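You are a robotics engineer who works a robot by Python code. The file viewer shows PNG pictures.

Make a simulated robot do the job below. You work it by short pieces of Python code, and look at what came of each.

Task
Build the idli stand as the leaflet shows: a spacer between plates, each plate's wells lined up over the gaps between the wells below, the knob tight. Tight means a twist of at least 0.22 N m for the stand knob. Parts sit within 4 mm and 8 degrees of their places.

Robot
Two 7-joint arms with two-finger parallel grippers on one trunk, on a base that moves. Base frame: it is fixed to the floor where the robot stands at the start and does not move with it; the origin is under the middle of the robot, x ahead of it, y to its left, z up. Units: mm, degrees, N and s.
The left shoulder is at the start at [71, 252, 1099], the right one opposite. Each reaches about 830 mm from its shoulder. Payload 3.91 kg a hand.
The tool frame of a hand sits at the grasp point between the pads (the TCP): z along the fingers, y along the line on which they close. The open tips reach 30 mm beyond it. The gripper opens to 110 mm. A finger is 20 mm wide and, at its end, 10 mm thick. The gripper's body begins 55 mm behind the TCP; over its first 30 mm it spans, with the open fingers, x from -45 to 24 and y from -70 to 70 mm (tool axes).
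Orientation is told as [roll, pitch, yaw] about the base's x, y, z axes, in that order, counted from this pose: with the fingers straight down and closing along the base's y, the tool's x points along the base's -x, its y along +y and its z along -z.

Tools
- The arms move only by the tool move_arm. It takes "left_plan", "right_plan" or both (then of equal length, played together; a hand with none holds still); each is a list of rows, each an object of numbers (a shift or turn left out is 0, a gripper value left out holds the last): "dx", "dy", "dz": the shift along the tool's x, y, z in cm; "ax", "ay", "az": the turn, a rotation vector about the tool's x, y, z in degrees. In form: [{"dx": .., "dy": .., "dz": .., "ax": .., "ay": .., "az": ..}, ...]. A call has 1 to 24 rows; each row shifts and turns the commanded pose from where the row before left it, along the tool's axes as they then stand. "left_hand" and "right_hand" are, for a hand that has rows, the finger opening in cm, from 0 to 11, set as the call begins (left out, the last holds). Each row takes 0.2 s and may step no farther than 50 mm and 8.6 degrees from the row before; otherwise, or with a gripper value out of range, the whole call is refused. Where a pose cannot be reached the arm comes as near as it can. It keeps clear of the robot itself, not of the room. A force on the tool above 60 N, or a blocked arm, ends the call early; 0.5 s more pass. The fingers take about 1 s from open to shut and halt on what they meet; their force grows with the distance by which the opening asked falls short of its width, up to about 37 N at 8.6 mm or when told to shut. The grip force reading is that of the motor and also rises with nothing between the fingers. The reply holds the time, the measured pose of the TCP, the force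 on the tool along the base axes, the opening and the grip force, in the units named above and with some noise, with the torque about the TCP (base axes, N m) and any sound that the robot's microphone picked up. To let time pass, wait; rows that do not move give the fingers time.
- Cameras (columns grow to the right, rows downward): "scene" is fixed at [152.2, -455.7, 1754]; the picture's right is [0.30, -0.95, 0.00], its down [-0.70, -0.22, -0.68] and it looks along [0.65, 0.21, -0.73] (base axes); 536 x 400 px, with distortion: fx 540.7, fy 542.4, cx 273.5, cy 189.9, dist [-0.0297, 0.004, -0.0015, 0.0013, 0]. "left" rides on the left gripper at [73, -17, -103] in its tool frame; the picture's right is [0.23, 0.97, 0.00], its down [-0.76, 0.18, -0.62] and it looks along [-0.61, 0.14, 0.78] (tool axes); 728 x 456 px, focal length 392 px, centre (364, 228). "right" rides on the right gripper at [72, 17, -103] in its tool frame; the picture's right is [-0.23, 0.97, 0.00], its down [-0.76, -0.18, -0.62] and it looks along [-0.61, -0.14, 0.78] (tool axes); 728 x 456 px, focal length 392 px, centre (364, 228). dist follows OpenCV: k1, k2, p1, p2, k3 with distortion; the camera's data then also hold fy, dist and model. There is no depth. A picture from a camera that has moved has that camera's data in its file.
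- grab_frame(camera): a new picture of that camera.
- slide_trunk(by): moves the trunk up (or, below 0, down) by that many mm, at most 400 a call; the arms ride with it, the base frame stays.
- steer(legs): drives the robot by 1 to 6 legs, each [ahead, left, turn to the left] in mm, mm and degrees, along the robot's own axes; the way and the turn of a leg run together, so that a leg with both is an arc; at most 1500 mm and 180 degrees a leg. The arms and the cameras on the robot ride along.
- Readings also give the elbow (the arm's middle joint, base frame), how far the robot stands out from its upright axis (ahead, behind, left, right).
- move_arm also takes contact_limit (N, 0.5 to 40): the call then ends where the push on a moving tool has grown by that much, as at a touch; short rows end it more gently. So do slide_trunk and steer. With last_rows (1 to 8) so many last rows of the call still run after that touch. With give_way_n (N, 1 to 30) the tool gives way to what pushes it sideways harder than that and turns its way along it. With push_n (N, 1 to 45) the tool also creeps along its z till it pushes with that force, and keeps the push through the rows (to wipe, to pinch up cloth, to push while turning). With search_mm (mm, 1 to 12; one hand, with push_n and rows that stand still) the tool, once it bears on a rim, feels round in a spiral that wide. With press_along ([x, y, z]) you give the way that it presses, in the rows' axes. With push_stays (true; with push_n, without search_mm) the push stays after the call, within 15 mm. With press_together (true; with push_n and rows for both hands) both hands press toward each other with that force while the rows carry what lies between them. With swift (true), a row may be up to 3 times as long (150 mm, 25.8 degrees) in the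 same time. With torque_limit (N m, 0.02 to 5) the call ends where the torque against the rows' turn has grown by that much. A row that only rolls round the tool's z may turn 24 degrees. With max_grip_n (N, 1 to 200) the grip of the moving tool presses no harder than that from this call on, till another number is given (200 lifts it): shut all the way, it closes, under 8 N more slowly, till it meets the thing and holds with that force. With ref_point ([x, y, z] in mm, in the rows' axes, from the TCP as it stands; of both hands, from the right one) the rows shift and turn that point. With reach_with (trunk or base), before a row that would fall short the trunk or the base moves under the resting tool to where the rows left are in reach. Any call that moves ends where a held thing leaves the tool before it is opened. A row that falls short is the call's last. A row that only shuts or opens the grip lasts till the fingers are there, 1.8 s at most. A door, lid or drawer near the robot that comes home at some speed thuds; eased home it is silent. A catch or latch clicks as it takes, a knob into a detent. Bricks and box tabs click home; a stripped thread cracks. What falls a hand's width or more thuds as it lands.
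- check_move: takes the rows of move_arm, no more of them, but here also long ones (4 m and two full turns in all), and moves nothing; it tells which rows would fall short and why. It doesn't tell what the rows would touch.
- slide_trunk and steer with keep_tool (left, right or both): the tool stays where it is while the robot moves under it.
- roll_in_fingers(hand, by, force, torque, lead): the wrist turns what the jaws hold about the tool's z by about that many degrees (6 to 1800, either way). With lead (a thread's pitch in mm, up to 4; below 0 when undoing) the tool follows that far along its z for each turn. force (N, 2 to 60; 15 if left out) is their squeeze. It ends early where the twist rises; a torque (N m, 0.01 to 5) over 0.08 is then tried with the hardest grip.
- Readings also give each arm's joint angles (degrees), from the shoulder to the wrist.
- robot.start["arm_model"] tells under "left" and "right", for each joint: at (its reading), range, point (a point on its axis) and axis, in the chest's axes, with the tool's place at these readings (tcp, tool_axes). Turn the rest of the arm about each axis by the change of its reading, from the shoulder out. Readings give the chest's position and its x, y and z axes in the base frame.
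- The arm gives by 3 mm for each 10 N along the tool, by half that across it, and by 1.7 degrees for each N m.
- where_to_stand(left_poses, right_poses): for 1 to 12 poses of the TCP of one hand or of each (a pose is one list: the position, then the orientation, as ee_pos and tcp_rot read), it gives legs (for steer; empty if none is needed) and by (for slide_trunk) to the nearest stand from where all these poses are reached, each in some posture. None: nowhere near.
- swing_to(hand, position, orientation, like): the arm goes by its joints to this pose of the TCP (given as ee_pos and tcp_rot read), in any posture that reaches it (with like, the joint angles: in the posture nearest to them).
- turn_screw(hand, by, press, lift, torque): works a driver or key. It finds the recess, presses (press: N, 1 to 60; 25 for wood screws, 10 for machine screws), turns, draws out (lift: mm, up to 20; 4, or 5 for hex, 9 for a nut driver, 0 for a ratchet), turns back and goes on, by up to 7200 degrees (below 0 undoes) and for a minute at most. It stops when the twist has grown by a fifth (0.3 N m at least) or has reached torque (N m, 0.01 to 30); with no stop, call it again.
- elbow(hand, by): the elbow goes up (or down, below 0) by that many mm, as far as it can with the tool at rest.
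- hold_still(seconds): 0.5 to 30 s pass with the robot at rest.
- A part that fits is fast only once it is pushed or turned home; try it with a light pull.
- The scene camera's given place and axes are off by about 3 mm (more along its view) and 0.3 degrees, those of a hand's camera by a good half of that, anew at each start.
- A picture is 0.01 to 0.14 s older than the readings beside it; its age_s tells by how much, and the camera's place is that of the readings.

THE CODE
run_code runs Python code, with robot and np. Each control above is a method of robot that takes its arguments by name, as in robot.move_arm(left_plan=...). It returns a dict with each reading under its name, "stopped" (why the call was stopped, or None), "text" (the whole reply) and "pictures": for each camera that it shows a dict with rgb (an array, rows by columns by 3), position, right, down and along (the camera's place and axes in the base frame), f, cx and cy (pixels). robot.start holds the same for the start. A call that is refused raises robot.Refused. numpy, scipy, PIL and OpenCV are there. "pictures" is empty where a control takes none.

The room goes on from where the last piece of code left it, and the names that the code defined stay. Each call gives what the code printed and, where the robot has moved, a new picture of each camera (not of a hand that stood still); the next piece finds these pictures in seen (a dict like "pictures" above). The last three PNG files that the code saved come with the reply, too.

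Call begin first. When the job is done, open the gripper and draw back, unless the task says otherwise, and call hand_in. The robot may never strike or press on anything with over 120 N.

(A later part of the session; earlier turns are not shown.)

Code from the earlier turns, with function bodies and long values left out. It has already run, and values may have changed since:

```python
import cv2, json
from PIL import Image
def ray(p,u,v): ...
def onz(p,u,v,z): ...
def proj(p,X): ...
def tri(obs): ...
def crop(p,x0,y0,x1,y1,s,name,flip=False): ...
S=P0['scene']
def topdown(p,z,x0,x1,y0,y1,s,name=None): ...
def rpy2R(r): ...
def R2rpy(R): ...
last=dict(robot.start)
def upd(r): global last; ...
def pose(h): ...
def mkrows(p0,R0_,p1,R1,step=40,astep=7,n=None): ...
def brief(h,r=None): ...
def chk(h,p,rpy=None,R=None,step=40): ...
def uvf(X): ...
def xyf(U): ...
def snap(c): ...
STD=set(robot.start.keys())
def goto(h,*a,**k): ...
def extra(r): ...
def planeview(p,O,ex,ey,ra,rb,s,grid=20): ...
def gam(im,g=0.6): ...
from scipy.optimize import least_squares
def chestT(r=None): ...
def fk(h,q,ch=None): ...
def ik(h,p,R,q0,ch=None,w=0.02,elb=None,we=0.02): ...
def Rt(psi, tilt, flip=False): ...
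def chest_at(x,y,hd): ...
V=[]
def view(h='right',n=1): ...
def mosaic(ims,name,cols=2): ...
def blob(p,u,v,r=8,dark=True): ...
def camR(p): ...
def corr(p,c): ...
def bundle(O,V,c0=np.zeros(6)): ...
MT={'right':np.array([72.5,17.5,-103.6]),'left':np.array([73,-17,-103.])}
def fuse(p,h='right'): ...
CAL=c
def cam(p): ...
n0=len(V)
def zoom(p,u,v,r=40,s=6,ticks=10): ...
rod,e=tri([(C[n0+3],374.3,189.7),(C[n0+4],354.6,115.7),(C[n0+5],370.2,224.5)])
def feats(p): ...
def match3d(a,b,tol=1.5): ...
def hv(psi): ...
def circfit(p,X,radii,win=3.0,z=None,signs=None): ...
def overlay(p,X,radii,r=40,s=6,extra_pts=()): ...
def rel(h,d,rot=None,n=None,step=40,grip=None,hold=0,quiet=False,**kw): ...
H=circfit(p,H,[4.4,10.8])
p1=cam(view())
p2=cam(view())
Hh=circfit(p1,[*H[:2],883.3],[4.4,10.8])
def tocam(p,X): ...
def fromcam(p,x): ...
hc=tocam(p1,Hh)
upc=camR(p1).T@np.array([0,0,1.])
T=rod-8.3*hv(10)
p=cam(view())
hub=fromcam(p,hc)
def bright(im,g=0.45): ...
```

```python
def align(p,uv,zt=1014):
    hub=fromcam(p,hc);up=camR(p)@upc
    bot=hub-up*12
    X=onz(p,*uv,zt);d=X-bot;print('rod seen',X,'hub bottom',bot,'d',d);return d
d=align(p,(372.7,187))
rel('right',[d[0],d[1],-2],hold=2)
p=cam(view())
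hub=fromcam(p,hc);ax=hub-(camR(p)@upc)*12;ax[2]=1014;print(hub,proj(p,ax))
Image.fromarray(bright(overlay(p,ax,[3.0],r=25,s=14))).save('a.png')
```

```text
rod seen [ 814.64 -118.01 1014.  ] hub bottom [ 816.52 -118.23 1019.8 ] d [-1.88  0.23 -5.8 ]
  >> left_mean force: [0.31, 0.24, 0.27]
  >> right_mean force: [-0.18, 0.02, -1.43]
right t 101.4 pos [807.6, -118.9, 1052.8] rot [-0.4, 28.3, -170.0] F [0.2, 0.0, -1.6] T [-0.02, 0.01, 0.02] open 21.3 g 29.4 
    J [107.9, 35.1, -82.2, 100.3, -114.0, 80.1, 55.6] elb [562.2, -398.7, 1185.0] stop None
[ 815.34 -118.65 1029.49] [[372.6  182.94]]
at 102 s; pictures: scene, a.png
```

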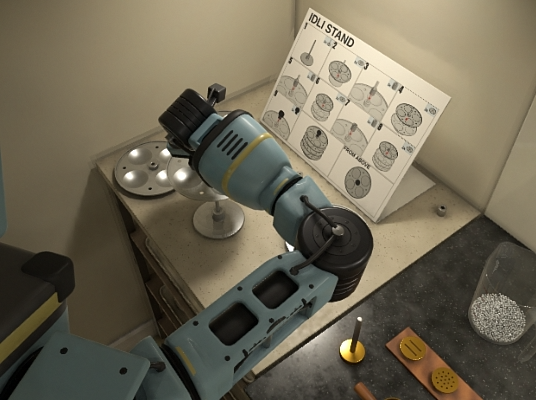

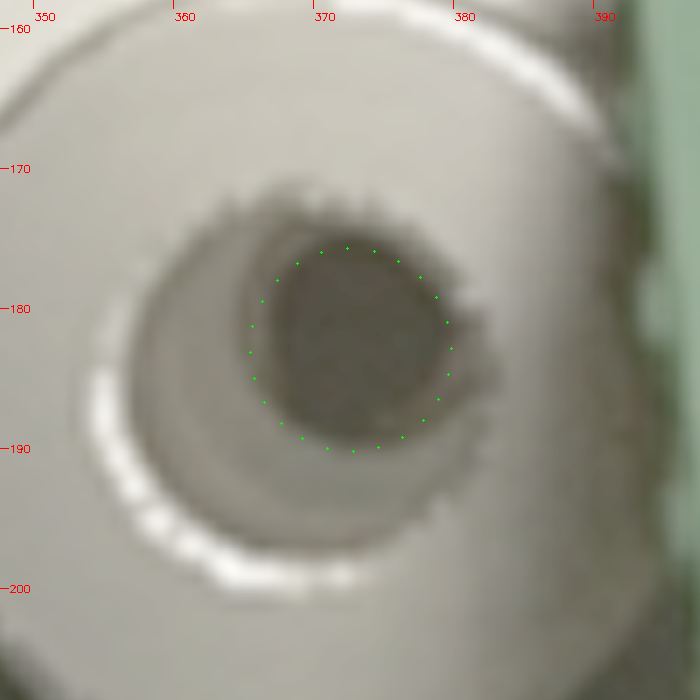

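```python
STD|={'left_mean force','right_mean force'}
r=rel('right',[0.2,0,-20],n=10,contact_limit=4,hold=2);print(r.get('right_mean force'))
p=cam(view())
Image.fromarray(bright(overlay(p,fromcam(p,hc),[4.4],r=35,s=10),0.7)).save('a.png')
```

```text
right t 104.5 pos [807.6, -118.7, 1031.2] rot [-0.4, 28.3, -170.0] F [0.4, -1.2, -0.6] T [-0.01, 0.0, 0.0] open 21.3 g 29.0 
    J [105.8, 35.2, -83.1, 100.3, -116.1, 78.4, 56.1] elb [562.6, -396.8, 1171.8] stop None
[-0.21, 0.53, -0.99]
at 105 s; pictures: scene, right, a.png
```

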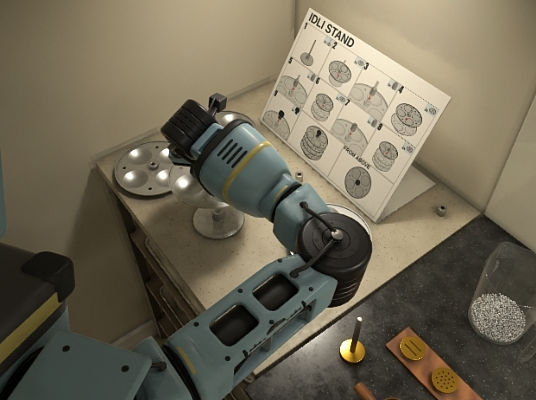

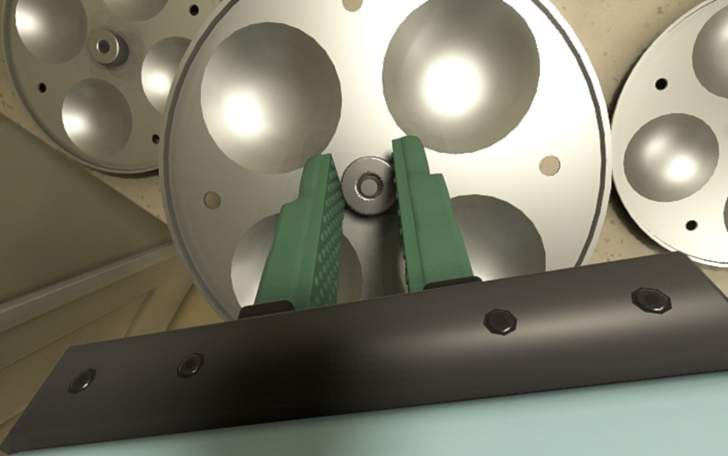

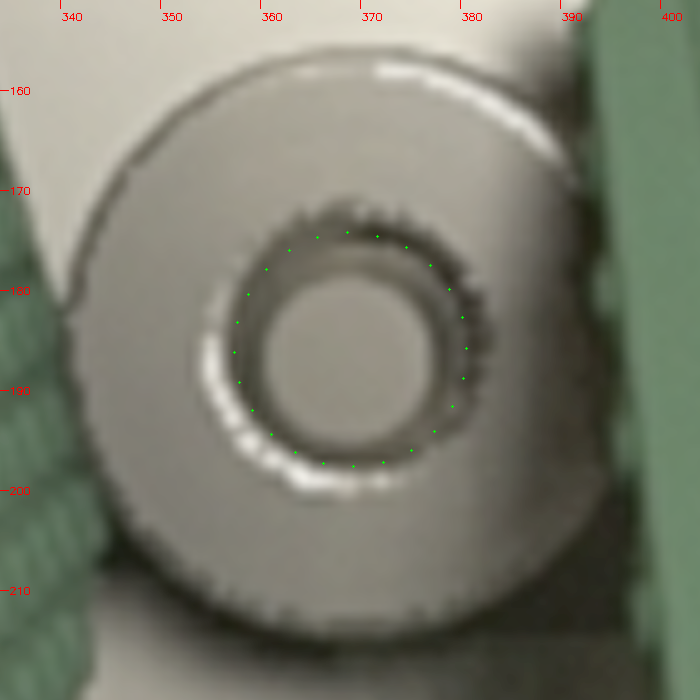

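```python
for dz in (45,45):
    r=rel('right',[0,0,-dz],n=9,contact_limit=4,hold=3);print(r.get('right_mean force'))
    if r['stopped']: break
```

```text
right t 107.6 pos [808.5, -119.1, 985.6] rot [-0.4, 28.3, -170.0] F [-0.5, -0.1, -0.1] T [-0.01, 0.02, 0.02] open 21.3 g 29.1 
    J [101.4, 35.1, -84.9, 100.0, -120.7, 74.8, 57.3] elb [560.9, -399.0, 1149.6] stop None
[-0.04, 0.1, -1.5]
right t 110.2 pos [809.5, -119.2, 941.7] rot [-0.3, 28.4, -170.0] F [0.7, -0.8, -0.6] T [-0.02, -0.02, 0.01] open 21.3 g 28.8 
    J [98.0, 34.7, -87.8, 98.6, -124.8, 70.6, 58.8] elb [556.7, -395.4, 1129.5] stop None
[0.93, -0.41, -0.77]
at 110 s; pictures: scene, right
```

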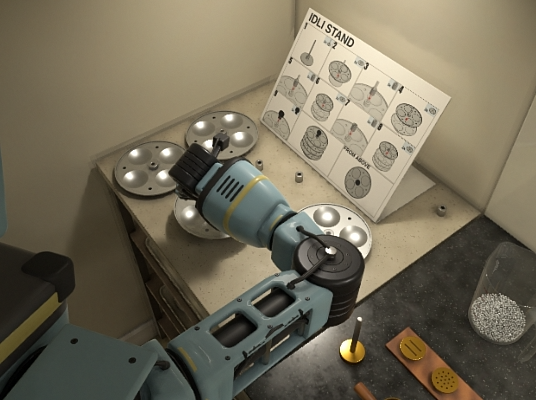

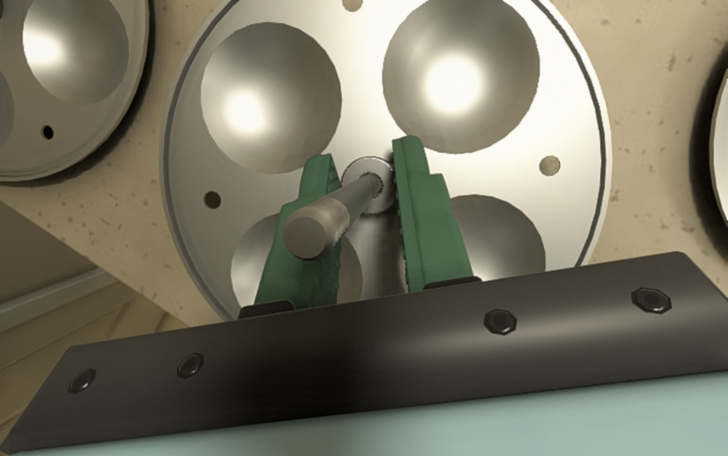

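```python
r=rel('right',[-0.6,0.2,-12],n=4,contact_limit=3)
if not r['stopped']: r=rel('right',[0,0,-12],n=12,contact_limit=3)
r=upd(robot.hold_still(seconds=0.5));print(r.get('right_mean force'));brief('right')
p=cam(view());print(fromcam(p,hc))
```

```text
>> stopped in row 4 (right hand): the force on the tool changed by as much as was asked; the commanded pose now lies on the row's line, as far along as the tool got
right t 111.7 pos [808.4, -118.5, 935.2] rot [-0.3, 28.3, -170.0] F [0.3, -0.1, -0.4] T [0.0, 0.0, 0.02] open 21.3 g 29.0 
    J [97.2, 34.6, -88.0, 98.2, -125.4, 70.0, 58.7] elb [555.9, -393.7, 1131.1] stop stopped in row 4 (right hand): the force on the tool changed by as much as was asked; the commanded pose now lies on the row's line, as far along as the tool got
[0.1, -0.58, -1.47]
right t 112.2 pos [808.5, -118.5, 935.2] rot [-0.4, 28.3, -170.0] F [0.2, -0.3, -1.6] T [-0.02, 0.01, 0.0] open 21.3 g 29.0 
    J [97.2, 34.6, -87.9, 98.2, -125.4, 70.0, 58.7] elb [555.9, -393.7, 1131.1] stop None
[ 815.71 -117.61  911.94]
at 113 s; pictures: scene, right
```

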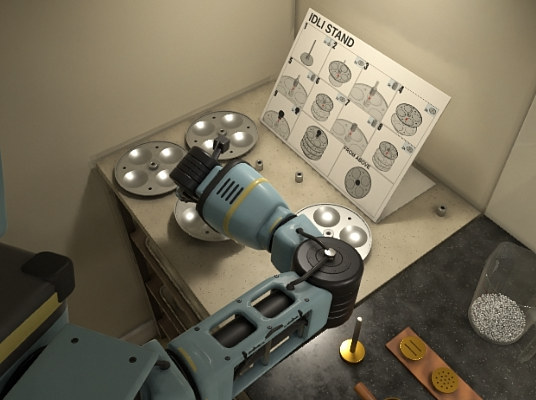

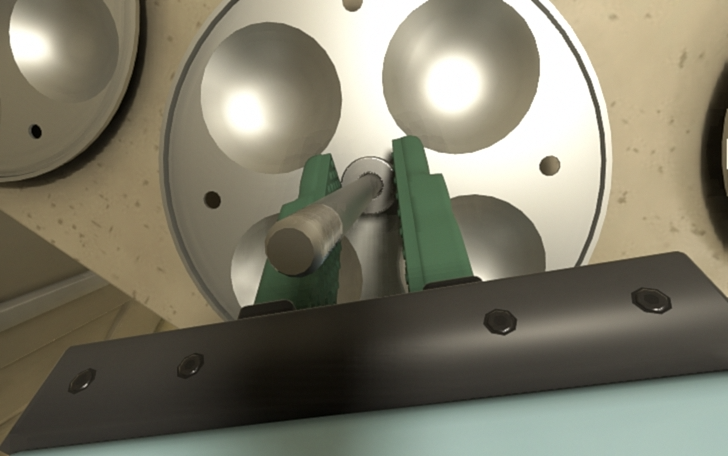

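```python
r=rel('right',[0,0,-13],n=13,contact_limit=5)
r=upd(robot.hold_still(seconds=0.5));print(r.get('right_mean force'));brief('right')
p=cam(view());print(fromcam(p,hc))
```

```text
>> stopped in row 13 (right hand): the force on the tool changed by as much as was asked; the commanded pose now lies on the row's line, as far along as the tool got
right t 115.9 pos [807.1, -117.2, 925.5] rot [0.0, 28.6, -170.0] F [0.4, -0.5, 0.6] T [-0.03, -0.02, -0.01] open 21.3 g 29.0 
    J [96.2, 34.4, -88.3, 97.8, -126.8, 69.3, 59.2] elb [558.8, -394.8, 1122.6] stop stopped in row 13 (right hand): the force on the tool changed by as much as was asked; the commanded pose now lies on the row's line, as far along as the tool got
[1.76, -0.69, -0.43]
right t 116.4 pos [807.3, -117.3, 925.6] rot [-0.3, 28.2, -170.0] F [2.7, -1.0, -0.6] T [-0.05, -0.1, -0.02] open 21.3 g 28.7 
    J [96.2, 34.4, -88.1, 97.6, -126.3, 69.3, 58.9] elb [558.8, -394.8, 1122.6] stop None
[ 814.82 -116.84  902.34]
at 117 s; pictures: scene, right
```

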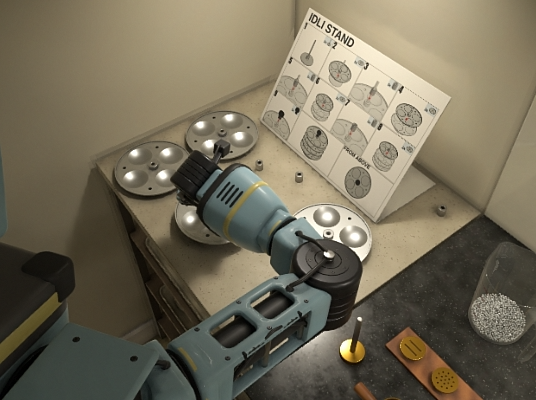

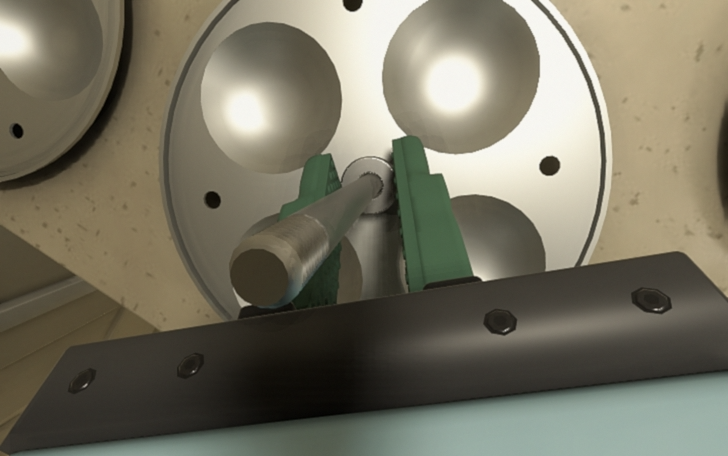

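```python
rel('right',[0,0,0],grip=42,hold=3,quiet=True)
rel('right',-6*hv(10)+[0,0,30],n=3,quiet=True)
rel('right',[0,0,110],n=5,quiet=True)
n1=len(V);view()
goto('right',[900,-200,1060],R=Rt(5,28),grip=80,quiet=True);view()
goto('right',[900,-200,1000],R=Rt(5,35));view()
mosaic([v['rgb'][:330] for v in V[n1:]],'a.png')
```

```text
right t 123.5 pos [898.2, -198.7, 999.8] rot [0.2, 35.2, -174.9] F [0.1, 0.8, 0.1] T [0.01, 0.04, 0.01] open 80.3 g 0.0 
    J [101.2, 37.0, -82.1, 83.7, -122.4, 65.7, 46.3] elb [552.6, -409.1, 1152.1] stop None
at 124 s; pictures: scene, right, a.png
```

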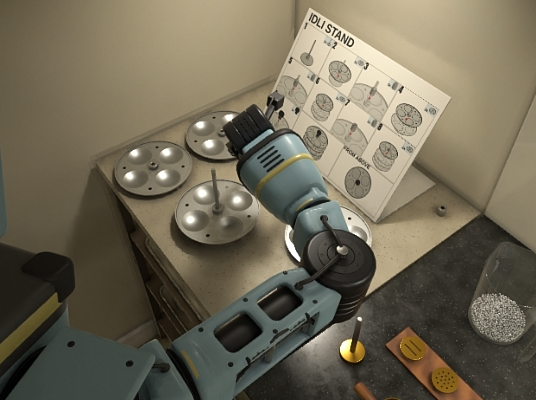

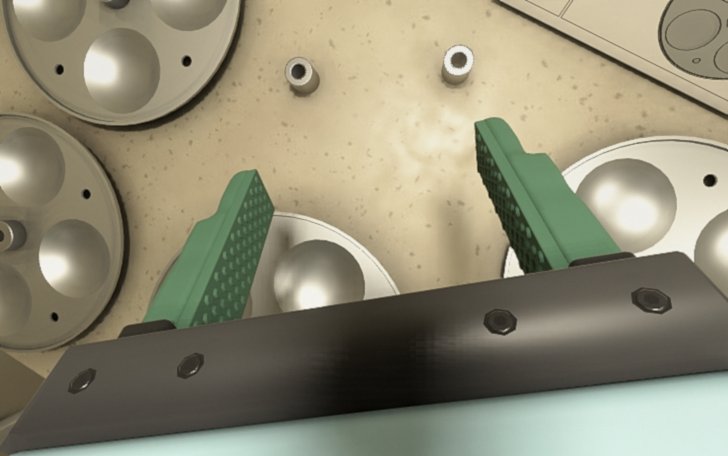

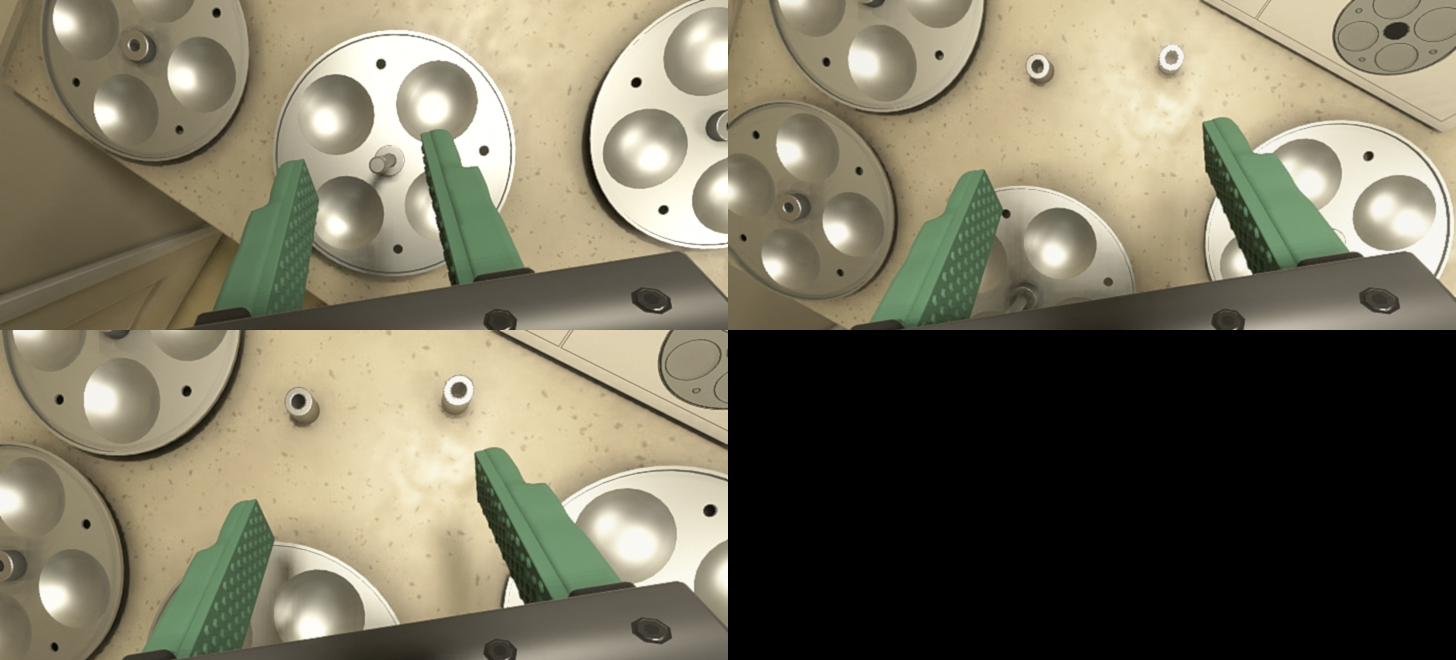

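```python
C=[cam(v) for v in V]
s1,e=tri([(C[n1+1],310,65),(C[n1+2],298,71),(C[n0+5],286.5,39),(C[n0+4],475,18)]);print(s1,e)
s2,e=tri([(C[n1+1],443,57),(C[n1+2],459,60),(C[n0+4],610,31),(C[4],15,44)]);print(s2,e)
goto('right',[850,-230,1090],R=Rt(0,28),quiet=True)
r=upd(robot.steer(legs=[[120,0,0]]));extra(r);print(r['robot x, y, heading']);brief('right');brief('left')
print(uvf(last['left_ee_pos']),uvf(last['left_elbow']))
T=s2-8*hv(0);T[2]=935
goto('right',T,R=Rt(0,28),grip=45)
p=cam(view());H=circfit(p,s2,[4.4,8]);print(H)
Image.fromarray(overlay(p,H,[4.4,8])).save('a.png')
```

```text
[ 990.09 -150.39  879.4 ] [1.0478047968027255, 0.8113013477351102, 0.4149129882028328, 0.5988631717209479]
[ 981.84 -248.76  880.24] [0.32496984166997295, 0.4814359903049511, 0.711189780919886, 1.2500996308974774]
[348.5, 20.4, -0.2]
right t 126.9 pos [970.3, -231.8, 1091.0] rot [0.0, 28.2, 179.8] F [-0.3, 0.2, 0.3] T [0.0, -0.02, -0.01] open 80.3 g 0.1 
    J [110.6, 42.6, -78.9, 90.9, -110.5, 82.2, 47.9] elb [656.2, -434.7, 1198.4] stop None
left t 126.9 pos [416.4, 370.9, 371.1] rot [7.0, -9.3, -2.4] F [0.3, -0.6, -0.3] T [-0.02, 0.01, 0.0] open 19.9 g 0.1 
    J [9.0, 6.7, 1.8, 22.1, 9.0, -1.2, -10.7] elb [359.6, 310.1, 864.1] stop None
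[128.36 542.66 371.1 ] [116.7  460.28 864.1 ]
right t 128.2 pos [973.9, -247.7, 935.3] rot [0.1, 27.9, 179.7] F [0.4, 0.2, -0.2] T [-0.01, 0.0, 0.04] open 45.6 g 0.0 
    J [96.3, 44.1, -84.5, 89.1, -121.2, 66.5, 50.3] elb [647.7, -441.8, 1132.9] stop None
[ 982.24 -247.96  880.24]
at 129 s; pictures: scene, right, left, a.png
```

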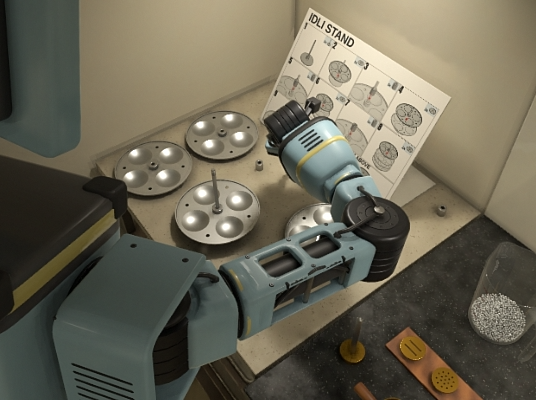

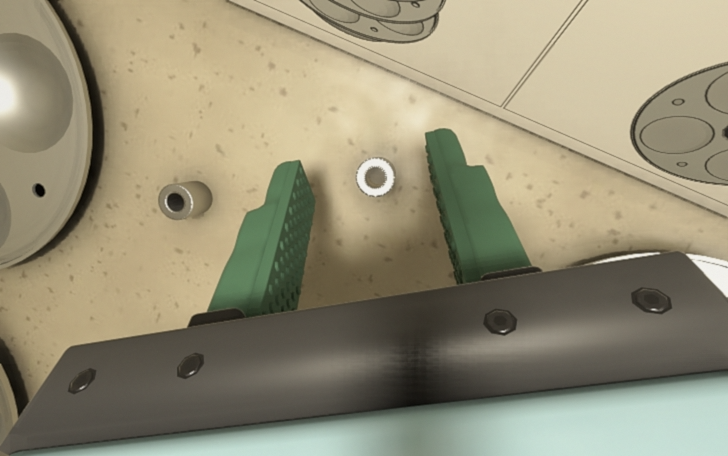

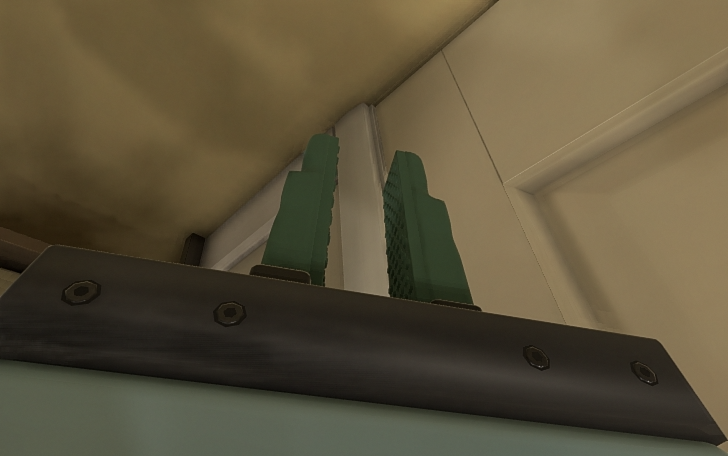

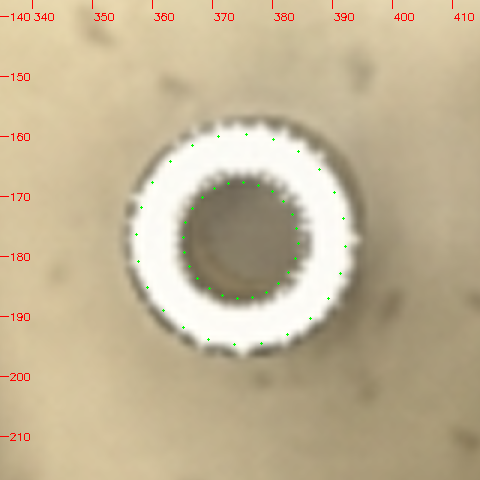

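```python
def grab(H,psi,zT,rad,ztop,force=25,op=34,tilt=28.3):
    global hc,upc
    T=H-8.3*hv(psi);T[2]=zT+12
    goto('right',T,R=Rt(psi,tilt),grip=op,step=15,quiet=True)
    p=cam(view());H=circfit(p,[*H[:2],ztop],rad)
    T=H-8.3*hv(psi);T[2]=zT
    P=p['position']-p['R']@MT['right']-camR(p)@CAL[:3]
    print('H',H,'P',P,'d',T-P)
    r=rel('right',T-P,n=4,contact_limit=6,quiet=True)
    r=rel('right',[0,0,0],grip=0,hold=4,max_grip_n=force)
    p1=cam(view());Hh=circfit(p1,[*H[:2],ztop],rad)
    hc=tocam(p1,Hh);upc=camR(p1).T@np.array([0,0,1.])
    print(Hh,hc,p1['R'].T@(Hh-p1['tcp']))
    r=rel('right',[0,0,30],n=4,hold=3);print(r.get('right_mean force'))
    p2=cam(view())
    mosaic([overlay(p1,Hh,rad),overlay(p2,fromcam(p2,hc),rad)],'a.png')
grab(H,0,897,[4.7,8.8],880)
```

```text
H [ 981.94 -248.86  880.  ] P [ 974.24 -248.18  909.41] d [ -0.61  -0.67 -12.41]
right t 132.9 pos [972.6, -248.1, 896.2] rot [0.0, 28.3, -179.7] F [-0.1, 0.1, 0.0] T [-0.03, 0.01, -0.02] open 17.0 g 21.5 
    J [92.5, 43.3, -85.2, 87.0, -124.5, 62.3, 50.8] elb [645.0, -438.1, 1115.5] stop None
[ 980.74 -248.56  880.  ] [  1.07 -15.61 141.35] [-0.52  0.5  18.12]
right t 134.9 pos [974.8, -248.9, 926.1] rot [0.0, 28.3, -179.7] F [0.2, 0.2, 0.1] T [-0.01, 0.02, 0.0] open 17.0 g 21.7 
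    J [94.8, 44.1, -83.9, 88.7, -122.4, 65.4, 49.9] elb [645.6, -441.6, 1128.1] stop None
[0.69, -0.13, -0.15]
at 135 s; pictures: scene, right, a.png
```

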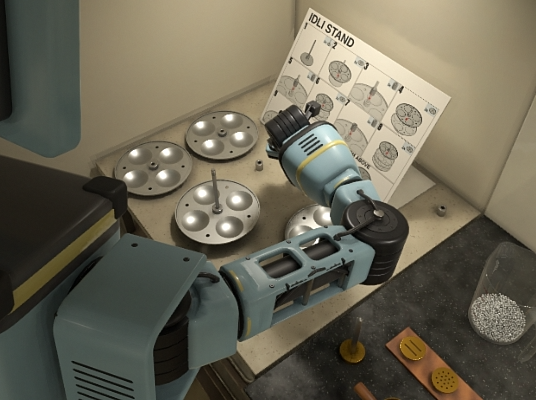

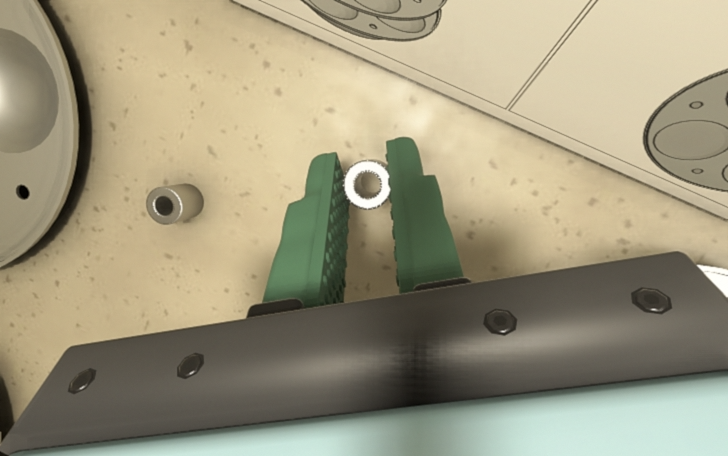

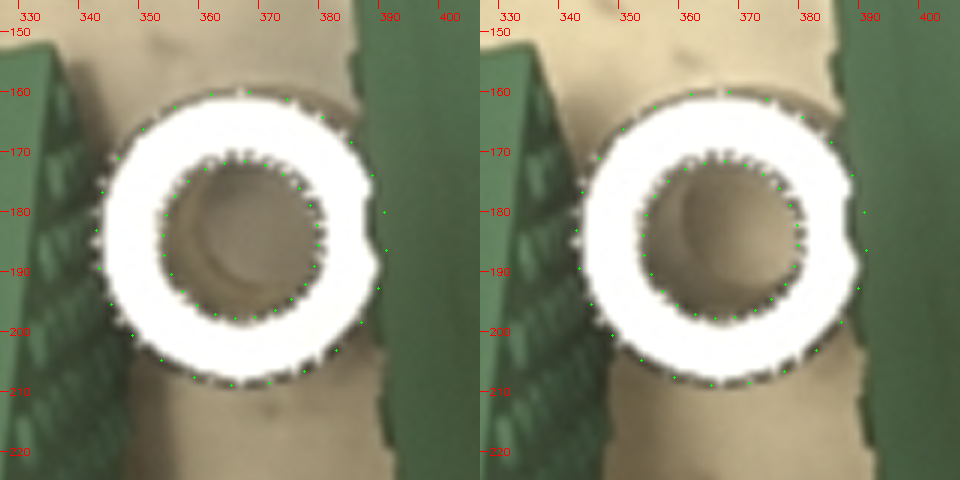

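```python
rod=np.array([815.3,-118,1014])
def over(psi,L,gap=5,tilt=28.3,safe=1085):
    P,R=pose('right')
    goto('right',[P[0]-20,P[1],safe],step=25,quiet=True)
    T=rod-8.3*hv(psi);T[2]=safe
    goto('right',T,R=Rt(psi,tilt),step=25,astep=4,quiet=True)
    p=cam(view());hub=fromcam(p,hc)
    d=rod+[0,0,L+gap]-hub
    rel('right',d,step=10,contact_limit=5)
    return look(L)
def look(L,name='a.png'):
    p=cam(view());hub=fromcam(p,hc);up=camR(p)@upc;ax=hub-up*L;print('bottom',ax,'up',up);ax[2]=1014;print('axis px',proj(p,ax))
    Image.fromarray(bright(overlay(p,ax,[3.0],r=25,s=14),0.6)).save(name)
    return p
def align(p,uv,L,zt=1014):
    hub=fromcam(p,hc);up=camR(p)@upc
    bot=hub-up*L
    X=onz(p,*uv,zt);d=X-bot;print('rod seen',X,'bottom',bot,'d',d);return d
p=over(10,20)
```

```text
right t 141.4 pos [804.2, -120.8, 1055.3] rot [0.0, 28.4, -170.0] F [-0.4, -0.2, 0.0] T [-0.03, 0.01, -0.01] open 17.0 g 21.9 
    J [107.3, 42.9, -80.4, 127.7, -114.7, 89.3, 73.1] elb [660.7, -437.0, 1180.5] stop None
bottom [ 813.16 -119.88 1019.54] up [-0. -0.  1.]
axis px [[373.25 179.84]]
at 142 s; pictures: scene, right, a.png
```

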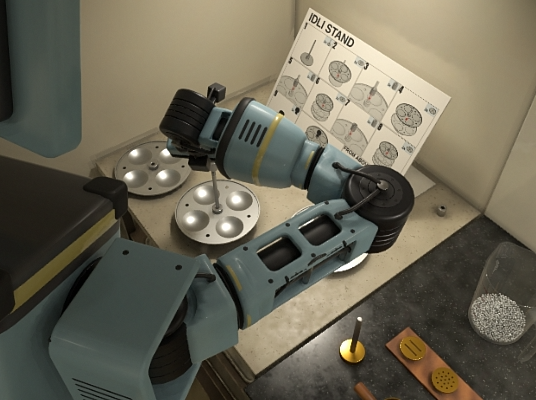

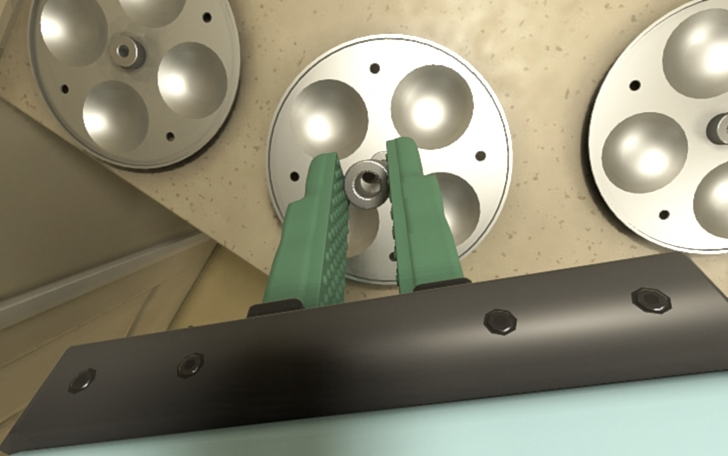

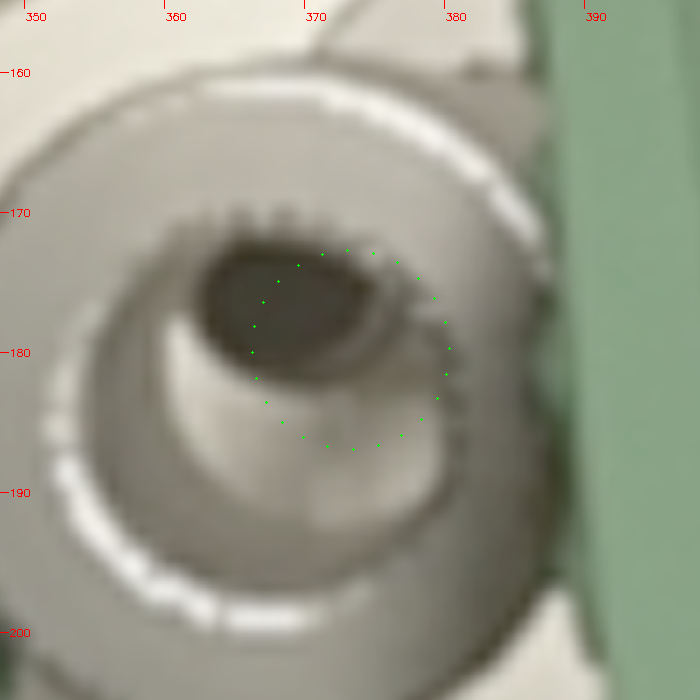

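```python
d=align(p,(368,174.3),20)
rel('right',[d[0],d[1],-2],hold=2)
p=look(20)
```

```text
rod seen [ 815.54 -117.71 1014.  ] bottom [ 813.16 -119.88 1019.54] d [ 2.38  2.17 -5.54]
right t 142.5 pos [808.6, -117.5, 1052.9] rot [-0.1, 28.5, -170.0] F [-0.2, -0.2, 0.3] T [-0.01, 0.02, 0.0] open 17.0 g 21.1 
    J [107.1, 42.3, -80.6, 126.9, -115.2, 89.1, 72.9] elb [658.5, -434.0, 1179.7] stop None
bottom [ 817.09 -116.54 1016.75] up [-0. -0.  1.]
axis px [[372.66 180.29]]
at 143 s; pictures: scene, right, a.png
```

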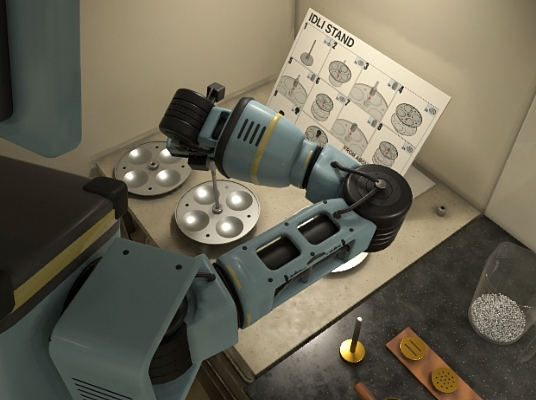

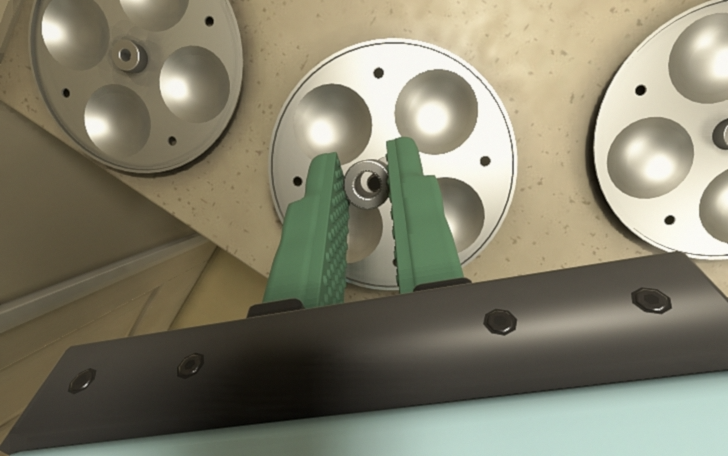

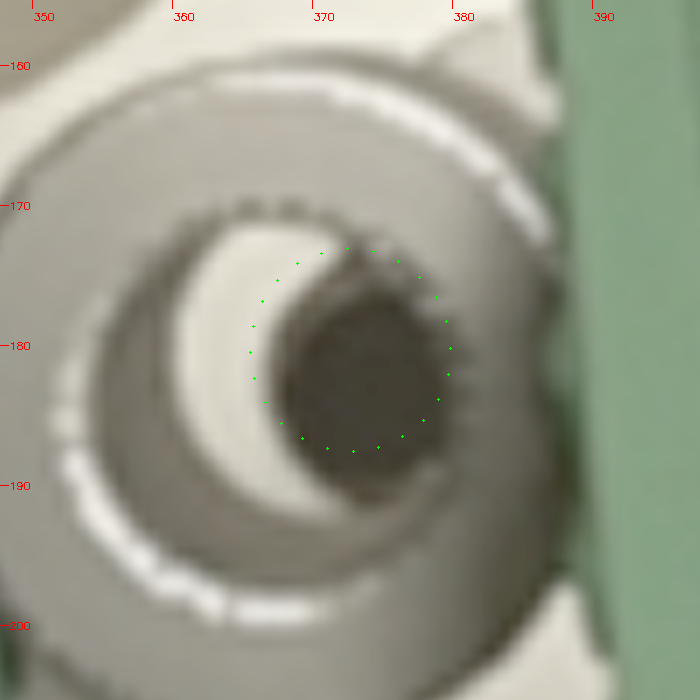

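```python
d=align(p,(375,183.5),20)
rel('right',[d[0]*0.8,d[1]*0.8,0],hold=2)
p=look(20)
```

```text
rod seen [ 815.74 -117.49 1014.  ] bottom [ 817.09 -116.54 1016.75] d [-1.36 -0.95 -2.75]
right t 143.7 pos [806.4, -118.1, 1052.7] rot [-0.1, 28.5, -169.8] F [-0.4, -0.1, 0.5] T [0.0, -0.01, -0.01] open 17.0 g 21.5 
    J [107.1, 42.4, -80.6, 127.3, -115.2, 89.1, 73.1] elb [660.9, -435.0, 1182.5] stop None
bottom [ 815.1  -117.5  1016.49] up [-0. -0.  1.]
axis px [[372.6  180.33]]
at 144 s; pictures: scene, a.png
```

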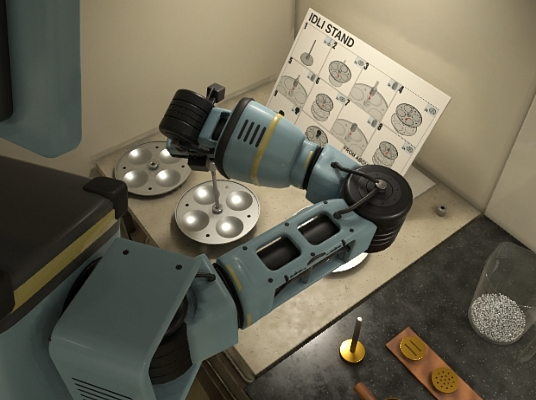

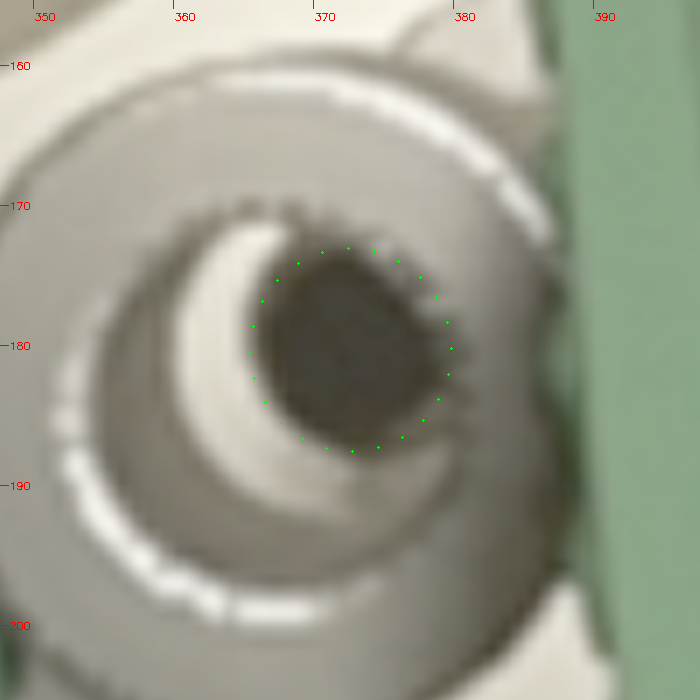

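```python
def slide(total,lim=5):
    z0=pose('right')[0][2]
    segs=[25]+[(total-25-5)/2]*2 if total>45 else [total-5]
    for dz in segs:
        r=rel('right',[0,0,-dz],n=int(max(2,dz//4)),contact_limit=lim,hold=3,quiet=True);print(r['right_ee_pos'],r.get('right_mean force'))
        if r['stopped']: return False
    r=rel('right',[0,0,-9],n=9,contact_limit=lim,quiet=True)
    r=upd(robot.hold_still(seconds=0.5));print(r.get('right_mean force'));brief('right')
    p=cam(view());print('top',fromcam(p,hc));return True
slide(114.5)
```

```text
>> stopped in row 6 (right hand): the force on the tool changed by as much as was asked; the commanded pose now lies on the row's line, as far along as the tool got
[805.9, -119.2, 1035.0] None
at 146 s; pictures: scene, right
```

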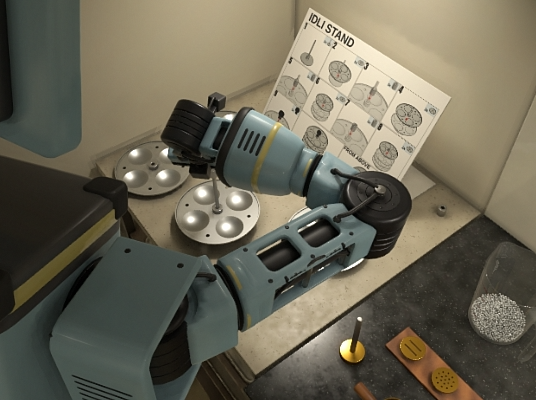

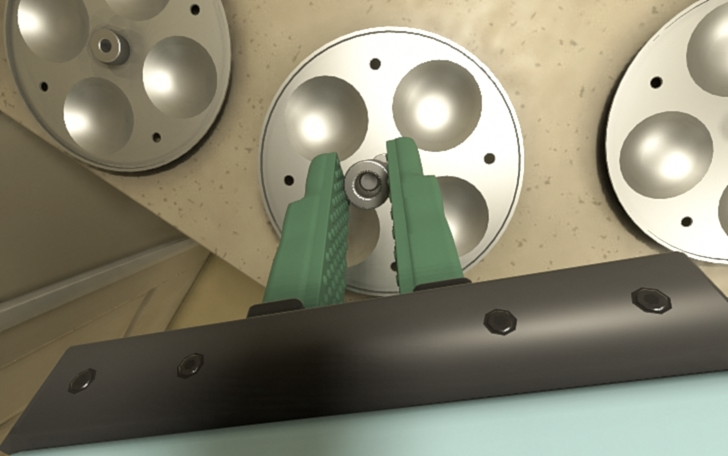

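```python
print(last['right_ft_force'],last['right_wrist_torque'])
r=upd(robot.hold_still(seconds=1));print(r.get('right_mean force'));brief('right')
p=look(20)
```

```text
[1.1, 0.4, 1.2] [0.04, 0.03, 0.01]
[-0.15, 0.2, 0.33]
right t 147.0 pos [806.0, -119.2, 1035.0] rot [0.0, 28.6, -169.8] F [-0.7, -0.2, 0.5] T [0.0, 0.0, 0.0] open 17.0 g 21.5 
    J [104.8, 42.7, -81.7, 127.6, -118.1, 88.0, 73.5] elb [657.0, -437.2, 1170.5] stop None
bottom [ 814.91 -117.96  998.96] up [-0. -0.  1.]
axis px [[368.32 183.44]]
at 148 s; pictures: scene, a.png
```

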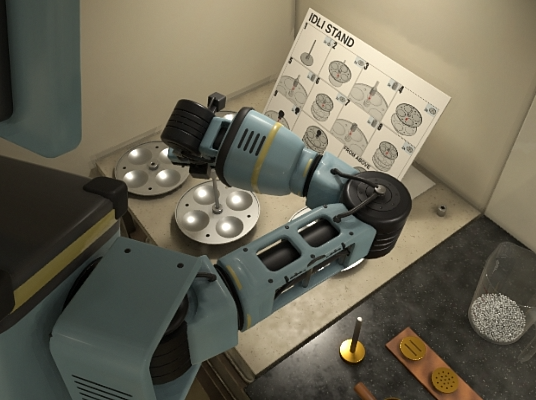

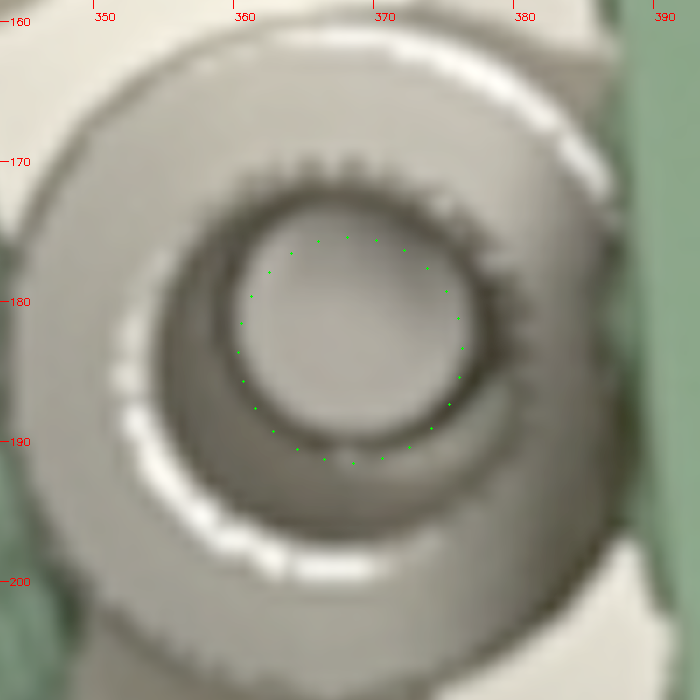

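```python
rel('right',0.6*hv(10),hold=1,quiet=True)
slide(97,lim=6)
```

```text
[808.1, -119.0, 1010.4] [0.15, -0.41, -0.13]
[807.8, -118.7, 977.1] [0.2, 0.08, -0.32]
[807.5, -118.9, 943.4] [-0.33, -0.36, -0.55]
  >> stopped in row 8 (right hand): the force on the tool changed by as much as was asked; the commanded pose now lies on the row's line, as far along as the tool got
[-0.28, 0.24, 0.22]
right t 157.6 pos [807.5, -118.0, 937.6] rot [0.0, 28.4, -170.0] F [-0.3, -0.9, -0.3] T [-0.01, 0.01, -0.02] open 17.0 g 21.6 
    J [95.0, 42.7, -89.0, 125.2, -132.4, 80.7, 75.1] elb [647.4, -437.9, 1117.8] stop None
top [ 815.73 -117.81  922.04]
at 158 s; pictures: scene, right
```

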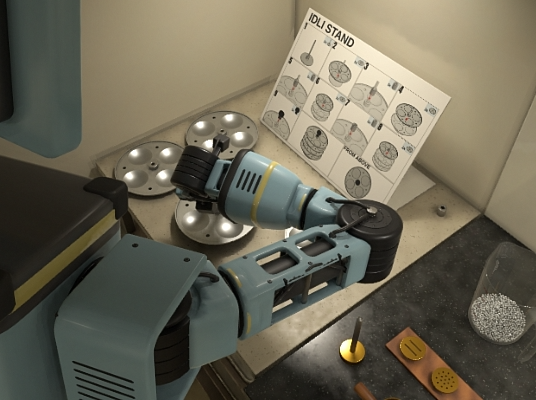

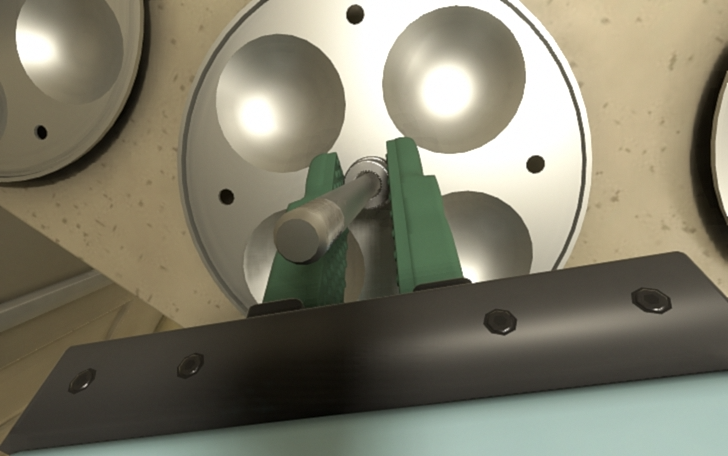

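```python
def release(psi,up=140):
    rel('right',[0,0,0],grip=42,hold=3,quiet=True)
    rel('right',-6*hv(psi)+[0,0,25],n=3,quiet=True)
    z=pose('right')[0][2]
    if z<1075: rel('right',[0,0,1075-z],step=25,quiet=True)
def plateyaw(p,X,show=None):
    # X: centre at the height of the plate's surface; returns vent direction mod 90 and refined centre
    from scipy.ndimage import map_coordinates
    im=p['rgb'].astype(float);g=im.mean(2)
    green=((im[...,1]>im[...,0]*1.12)&(im[...,1]>im[...,2]*1.05)).astype(np.uint8)
    bad=cv2.dilate(green,np.ones((15,15),np.uint8))
    yy,xx=np.mgrid[:g.shape[0],:g.shape[1]];bad[yy>(338-0.155*(xx-70))]=1
    th=np.linspace(0,2*np.pi,12,endpoint=False);U=np.stack([np.cos(th),np.sin(th),0*th],1)
    def con(Y):
        c=proj(p,Y)[0]
        if not(8<c[0]<720 and 6<c[1]<440) or bad[int(c[1]),int(c[0])]: return None
        a=proj(p,Y+U*1.5);b=proj(p,Y+U*5.5)
        A=map_coordinates(g,[a[:,1],a[:,0]],order=1,mode='nearest');B=map_coordinates(g,[b[:,1],b[:,0]],order=1,mode='nearest')
        return (np.percentile(B,20)-A.mean())/(B.mean()+10)
    def sc(a):
        s=[con(X+68.3*hv(a+90*k)) for k in range(4)];return sum(x for x in s if x is not None)
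    a=max(np.arange(-45,45,0.5),key=sc)
    pts=[];ks=[]
    for k in range(4):
        Y=X+68.3*hv(a+90*k);cc=con(Y)
        if cc is None or cc<0.03: continue
        c=proj(p,Y)[0];rr=int(np.ceil(6*392/((Y-p['position'])@p['along'])))
        b=blob(p,*c,r=rr)
        if b is None: continue
        pts.append(onz(p,*b,X[2]));ks.append(k)
    if len(pts)>=2:
        s=least_squares(lambda x:np.ravel([(np.r_[x[:2],0]+68.3*hv(x[2]+90*k)-Y)[:2] for k,Y in zip(ks,pts)]),[X[0],X[1],a])
        print('vents',len(pts),'centre',s.x[:2],'yaw',round(s.x[2],2),'res',np.abs(s.fun).max().round(2));return s.x[2],np.r_[s.x[:2],X[2]]
    print('few vents',a);return a,X
release(10)
p=cam(view());y1,_=plateyaw(p,np.array([815.5,-117.8,891.5]))
goto('right',[825,-345,1075],R=Rt(-10,28.3),grip=70,quiet=True)
goto('right',[830,-345,980],R=Rt(-10,28.3))
p=cam(view());Hb=onz(cam(V[-1]),*proj(p,[843,-352,883.3])[0],883.3)
Hb=circfit(p,Hb,[4.4,10.8],win=10);print(Hb)
yb,_=plateyaw(p,Hb-[0,0,11])
Image.fromarray(overlay(p,Hb,[4.4,10.8])).save('a.png')
```

```text
vents 3 centre [ 815.25 -115.59] yaw 4.62 res 0.19
right t 165.0 pos [829.7, -345.4, 976.5] rot [-0.3, 27.9, 169.9] F [-0.4, -0.3, 0.2] T [0.01, 0.02, 0.0] open 70.2 g 0.0 
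    J [96.5, 73.2, -82.4, 121.9, -121.2, 73.0, 63.0] elb [518.0, -543.4, 1164.3] stop None
[ 834.9 -352.5  883.3]
vents 3 centre [ 834.28 -352.05] yaw -27.99 res 0.27
at 166 s; pictures: scene, right, a.png
```

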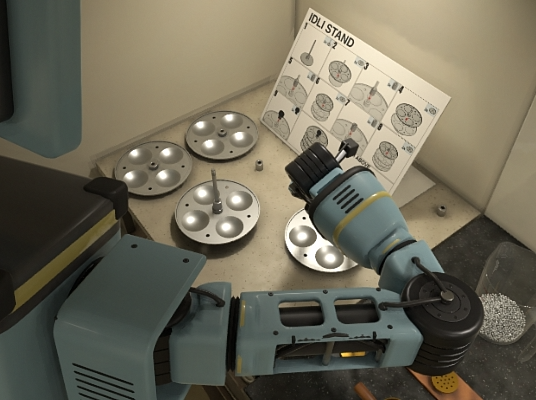

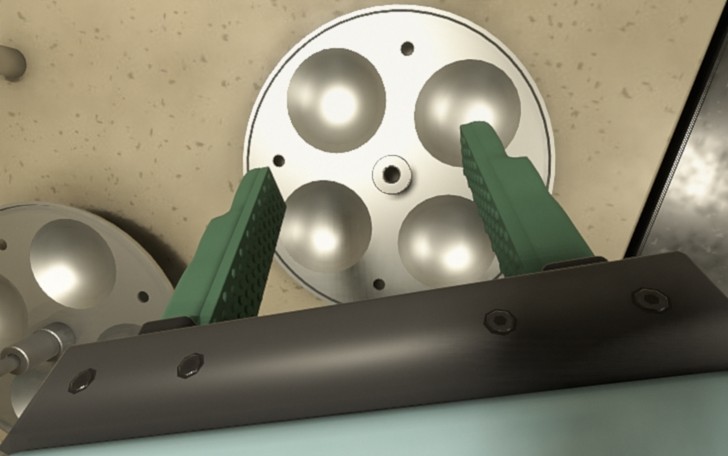

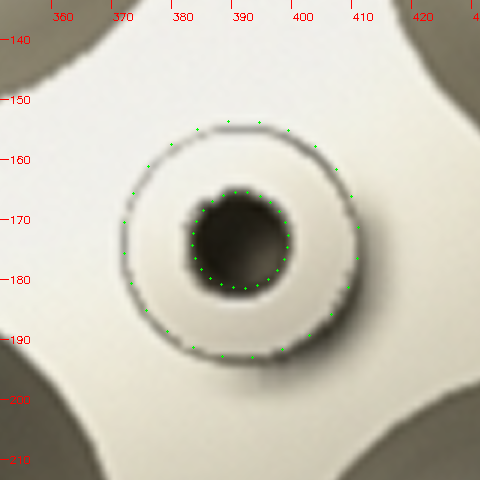

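```python
goto('right',[826,-354,935],R=Rt(12,28.3),grip=34,quiet=True)
grab(Hb,12,905,[4.4,10.8],883.3,force=30)
p=cam(V[-1]);yh,_=plateyaw(p,fromcam(p,hc)-[0,0,11]);print(R2rpy(p['R']))
```

```text
H [ 834.8 -353.3  883.3] P [ 826.44 -354.41  916.29] d [  0.24  -0.61 -11.29]
right t 170.9 pos [826.5, -353.9, 904.1] rot [-0.1, 28.2, -167.8] F [0.5, 1.2, 0.7] T [-0.03, 0.02, -0.03] open 21.4 g 27.5 
    J [87.8, 76.0, -85.6, 115.8, -119.5, 52.4, 36.2] elb [497.3, -545.1, 1153.0] stop None
[ 834.9 -353.4  883.3] [  1.81 -15.39 146.24] [-2.5   1.33 22.26]
right t 172.9 pos [827.5, -355.4, 934.3] rot [-0.2, 28.2, -167.8] F [-0.7, -0.5, -2.2] T [0.02, -0.02, 0.0] open 21.4 g 27.7 
    J [90.0, 77.4, -83.2, 117.7, -115.9, 56.0, 34.6] elb [495.2, -549.3, 1158.5] stop None
[-0.28, 0.14, -0.92]
vents 2 centre [ 833.89 -354.51] yaw -28.63 res 0.74
[  -0.2   28.2 -167.8]
at 173 s; pictures: scene, right, a.png
```

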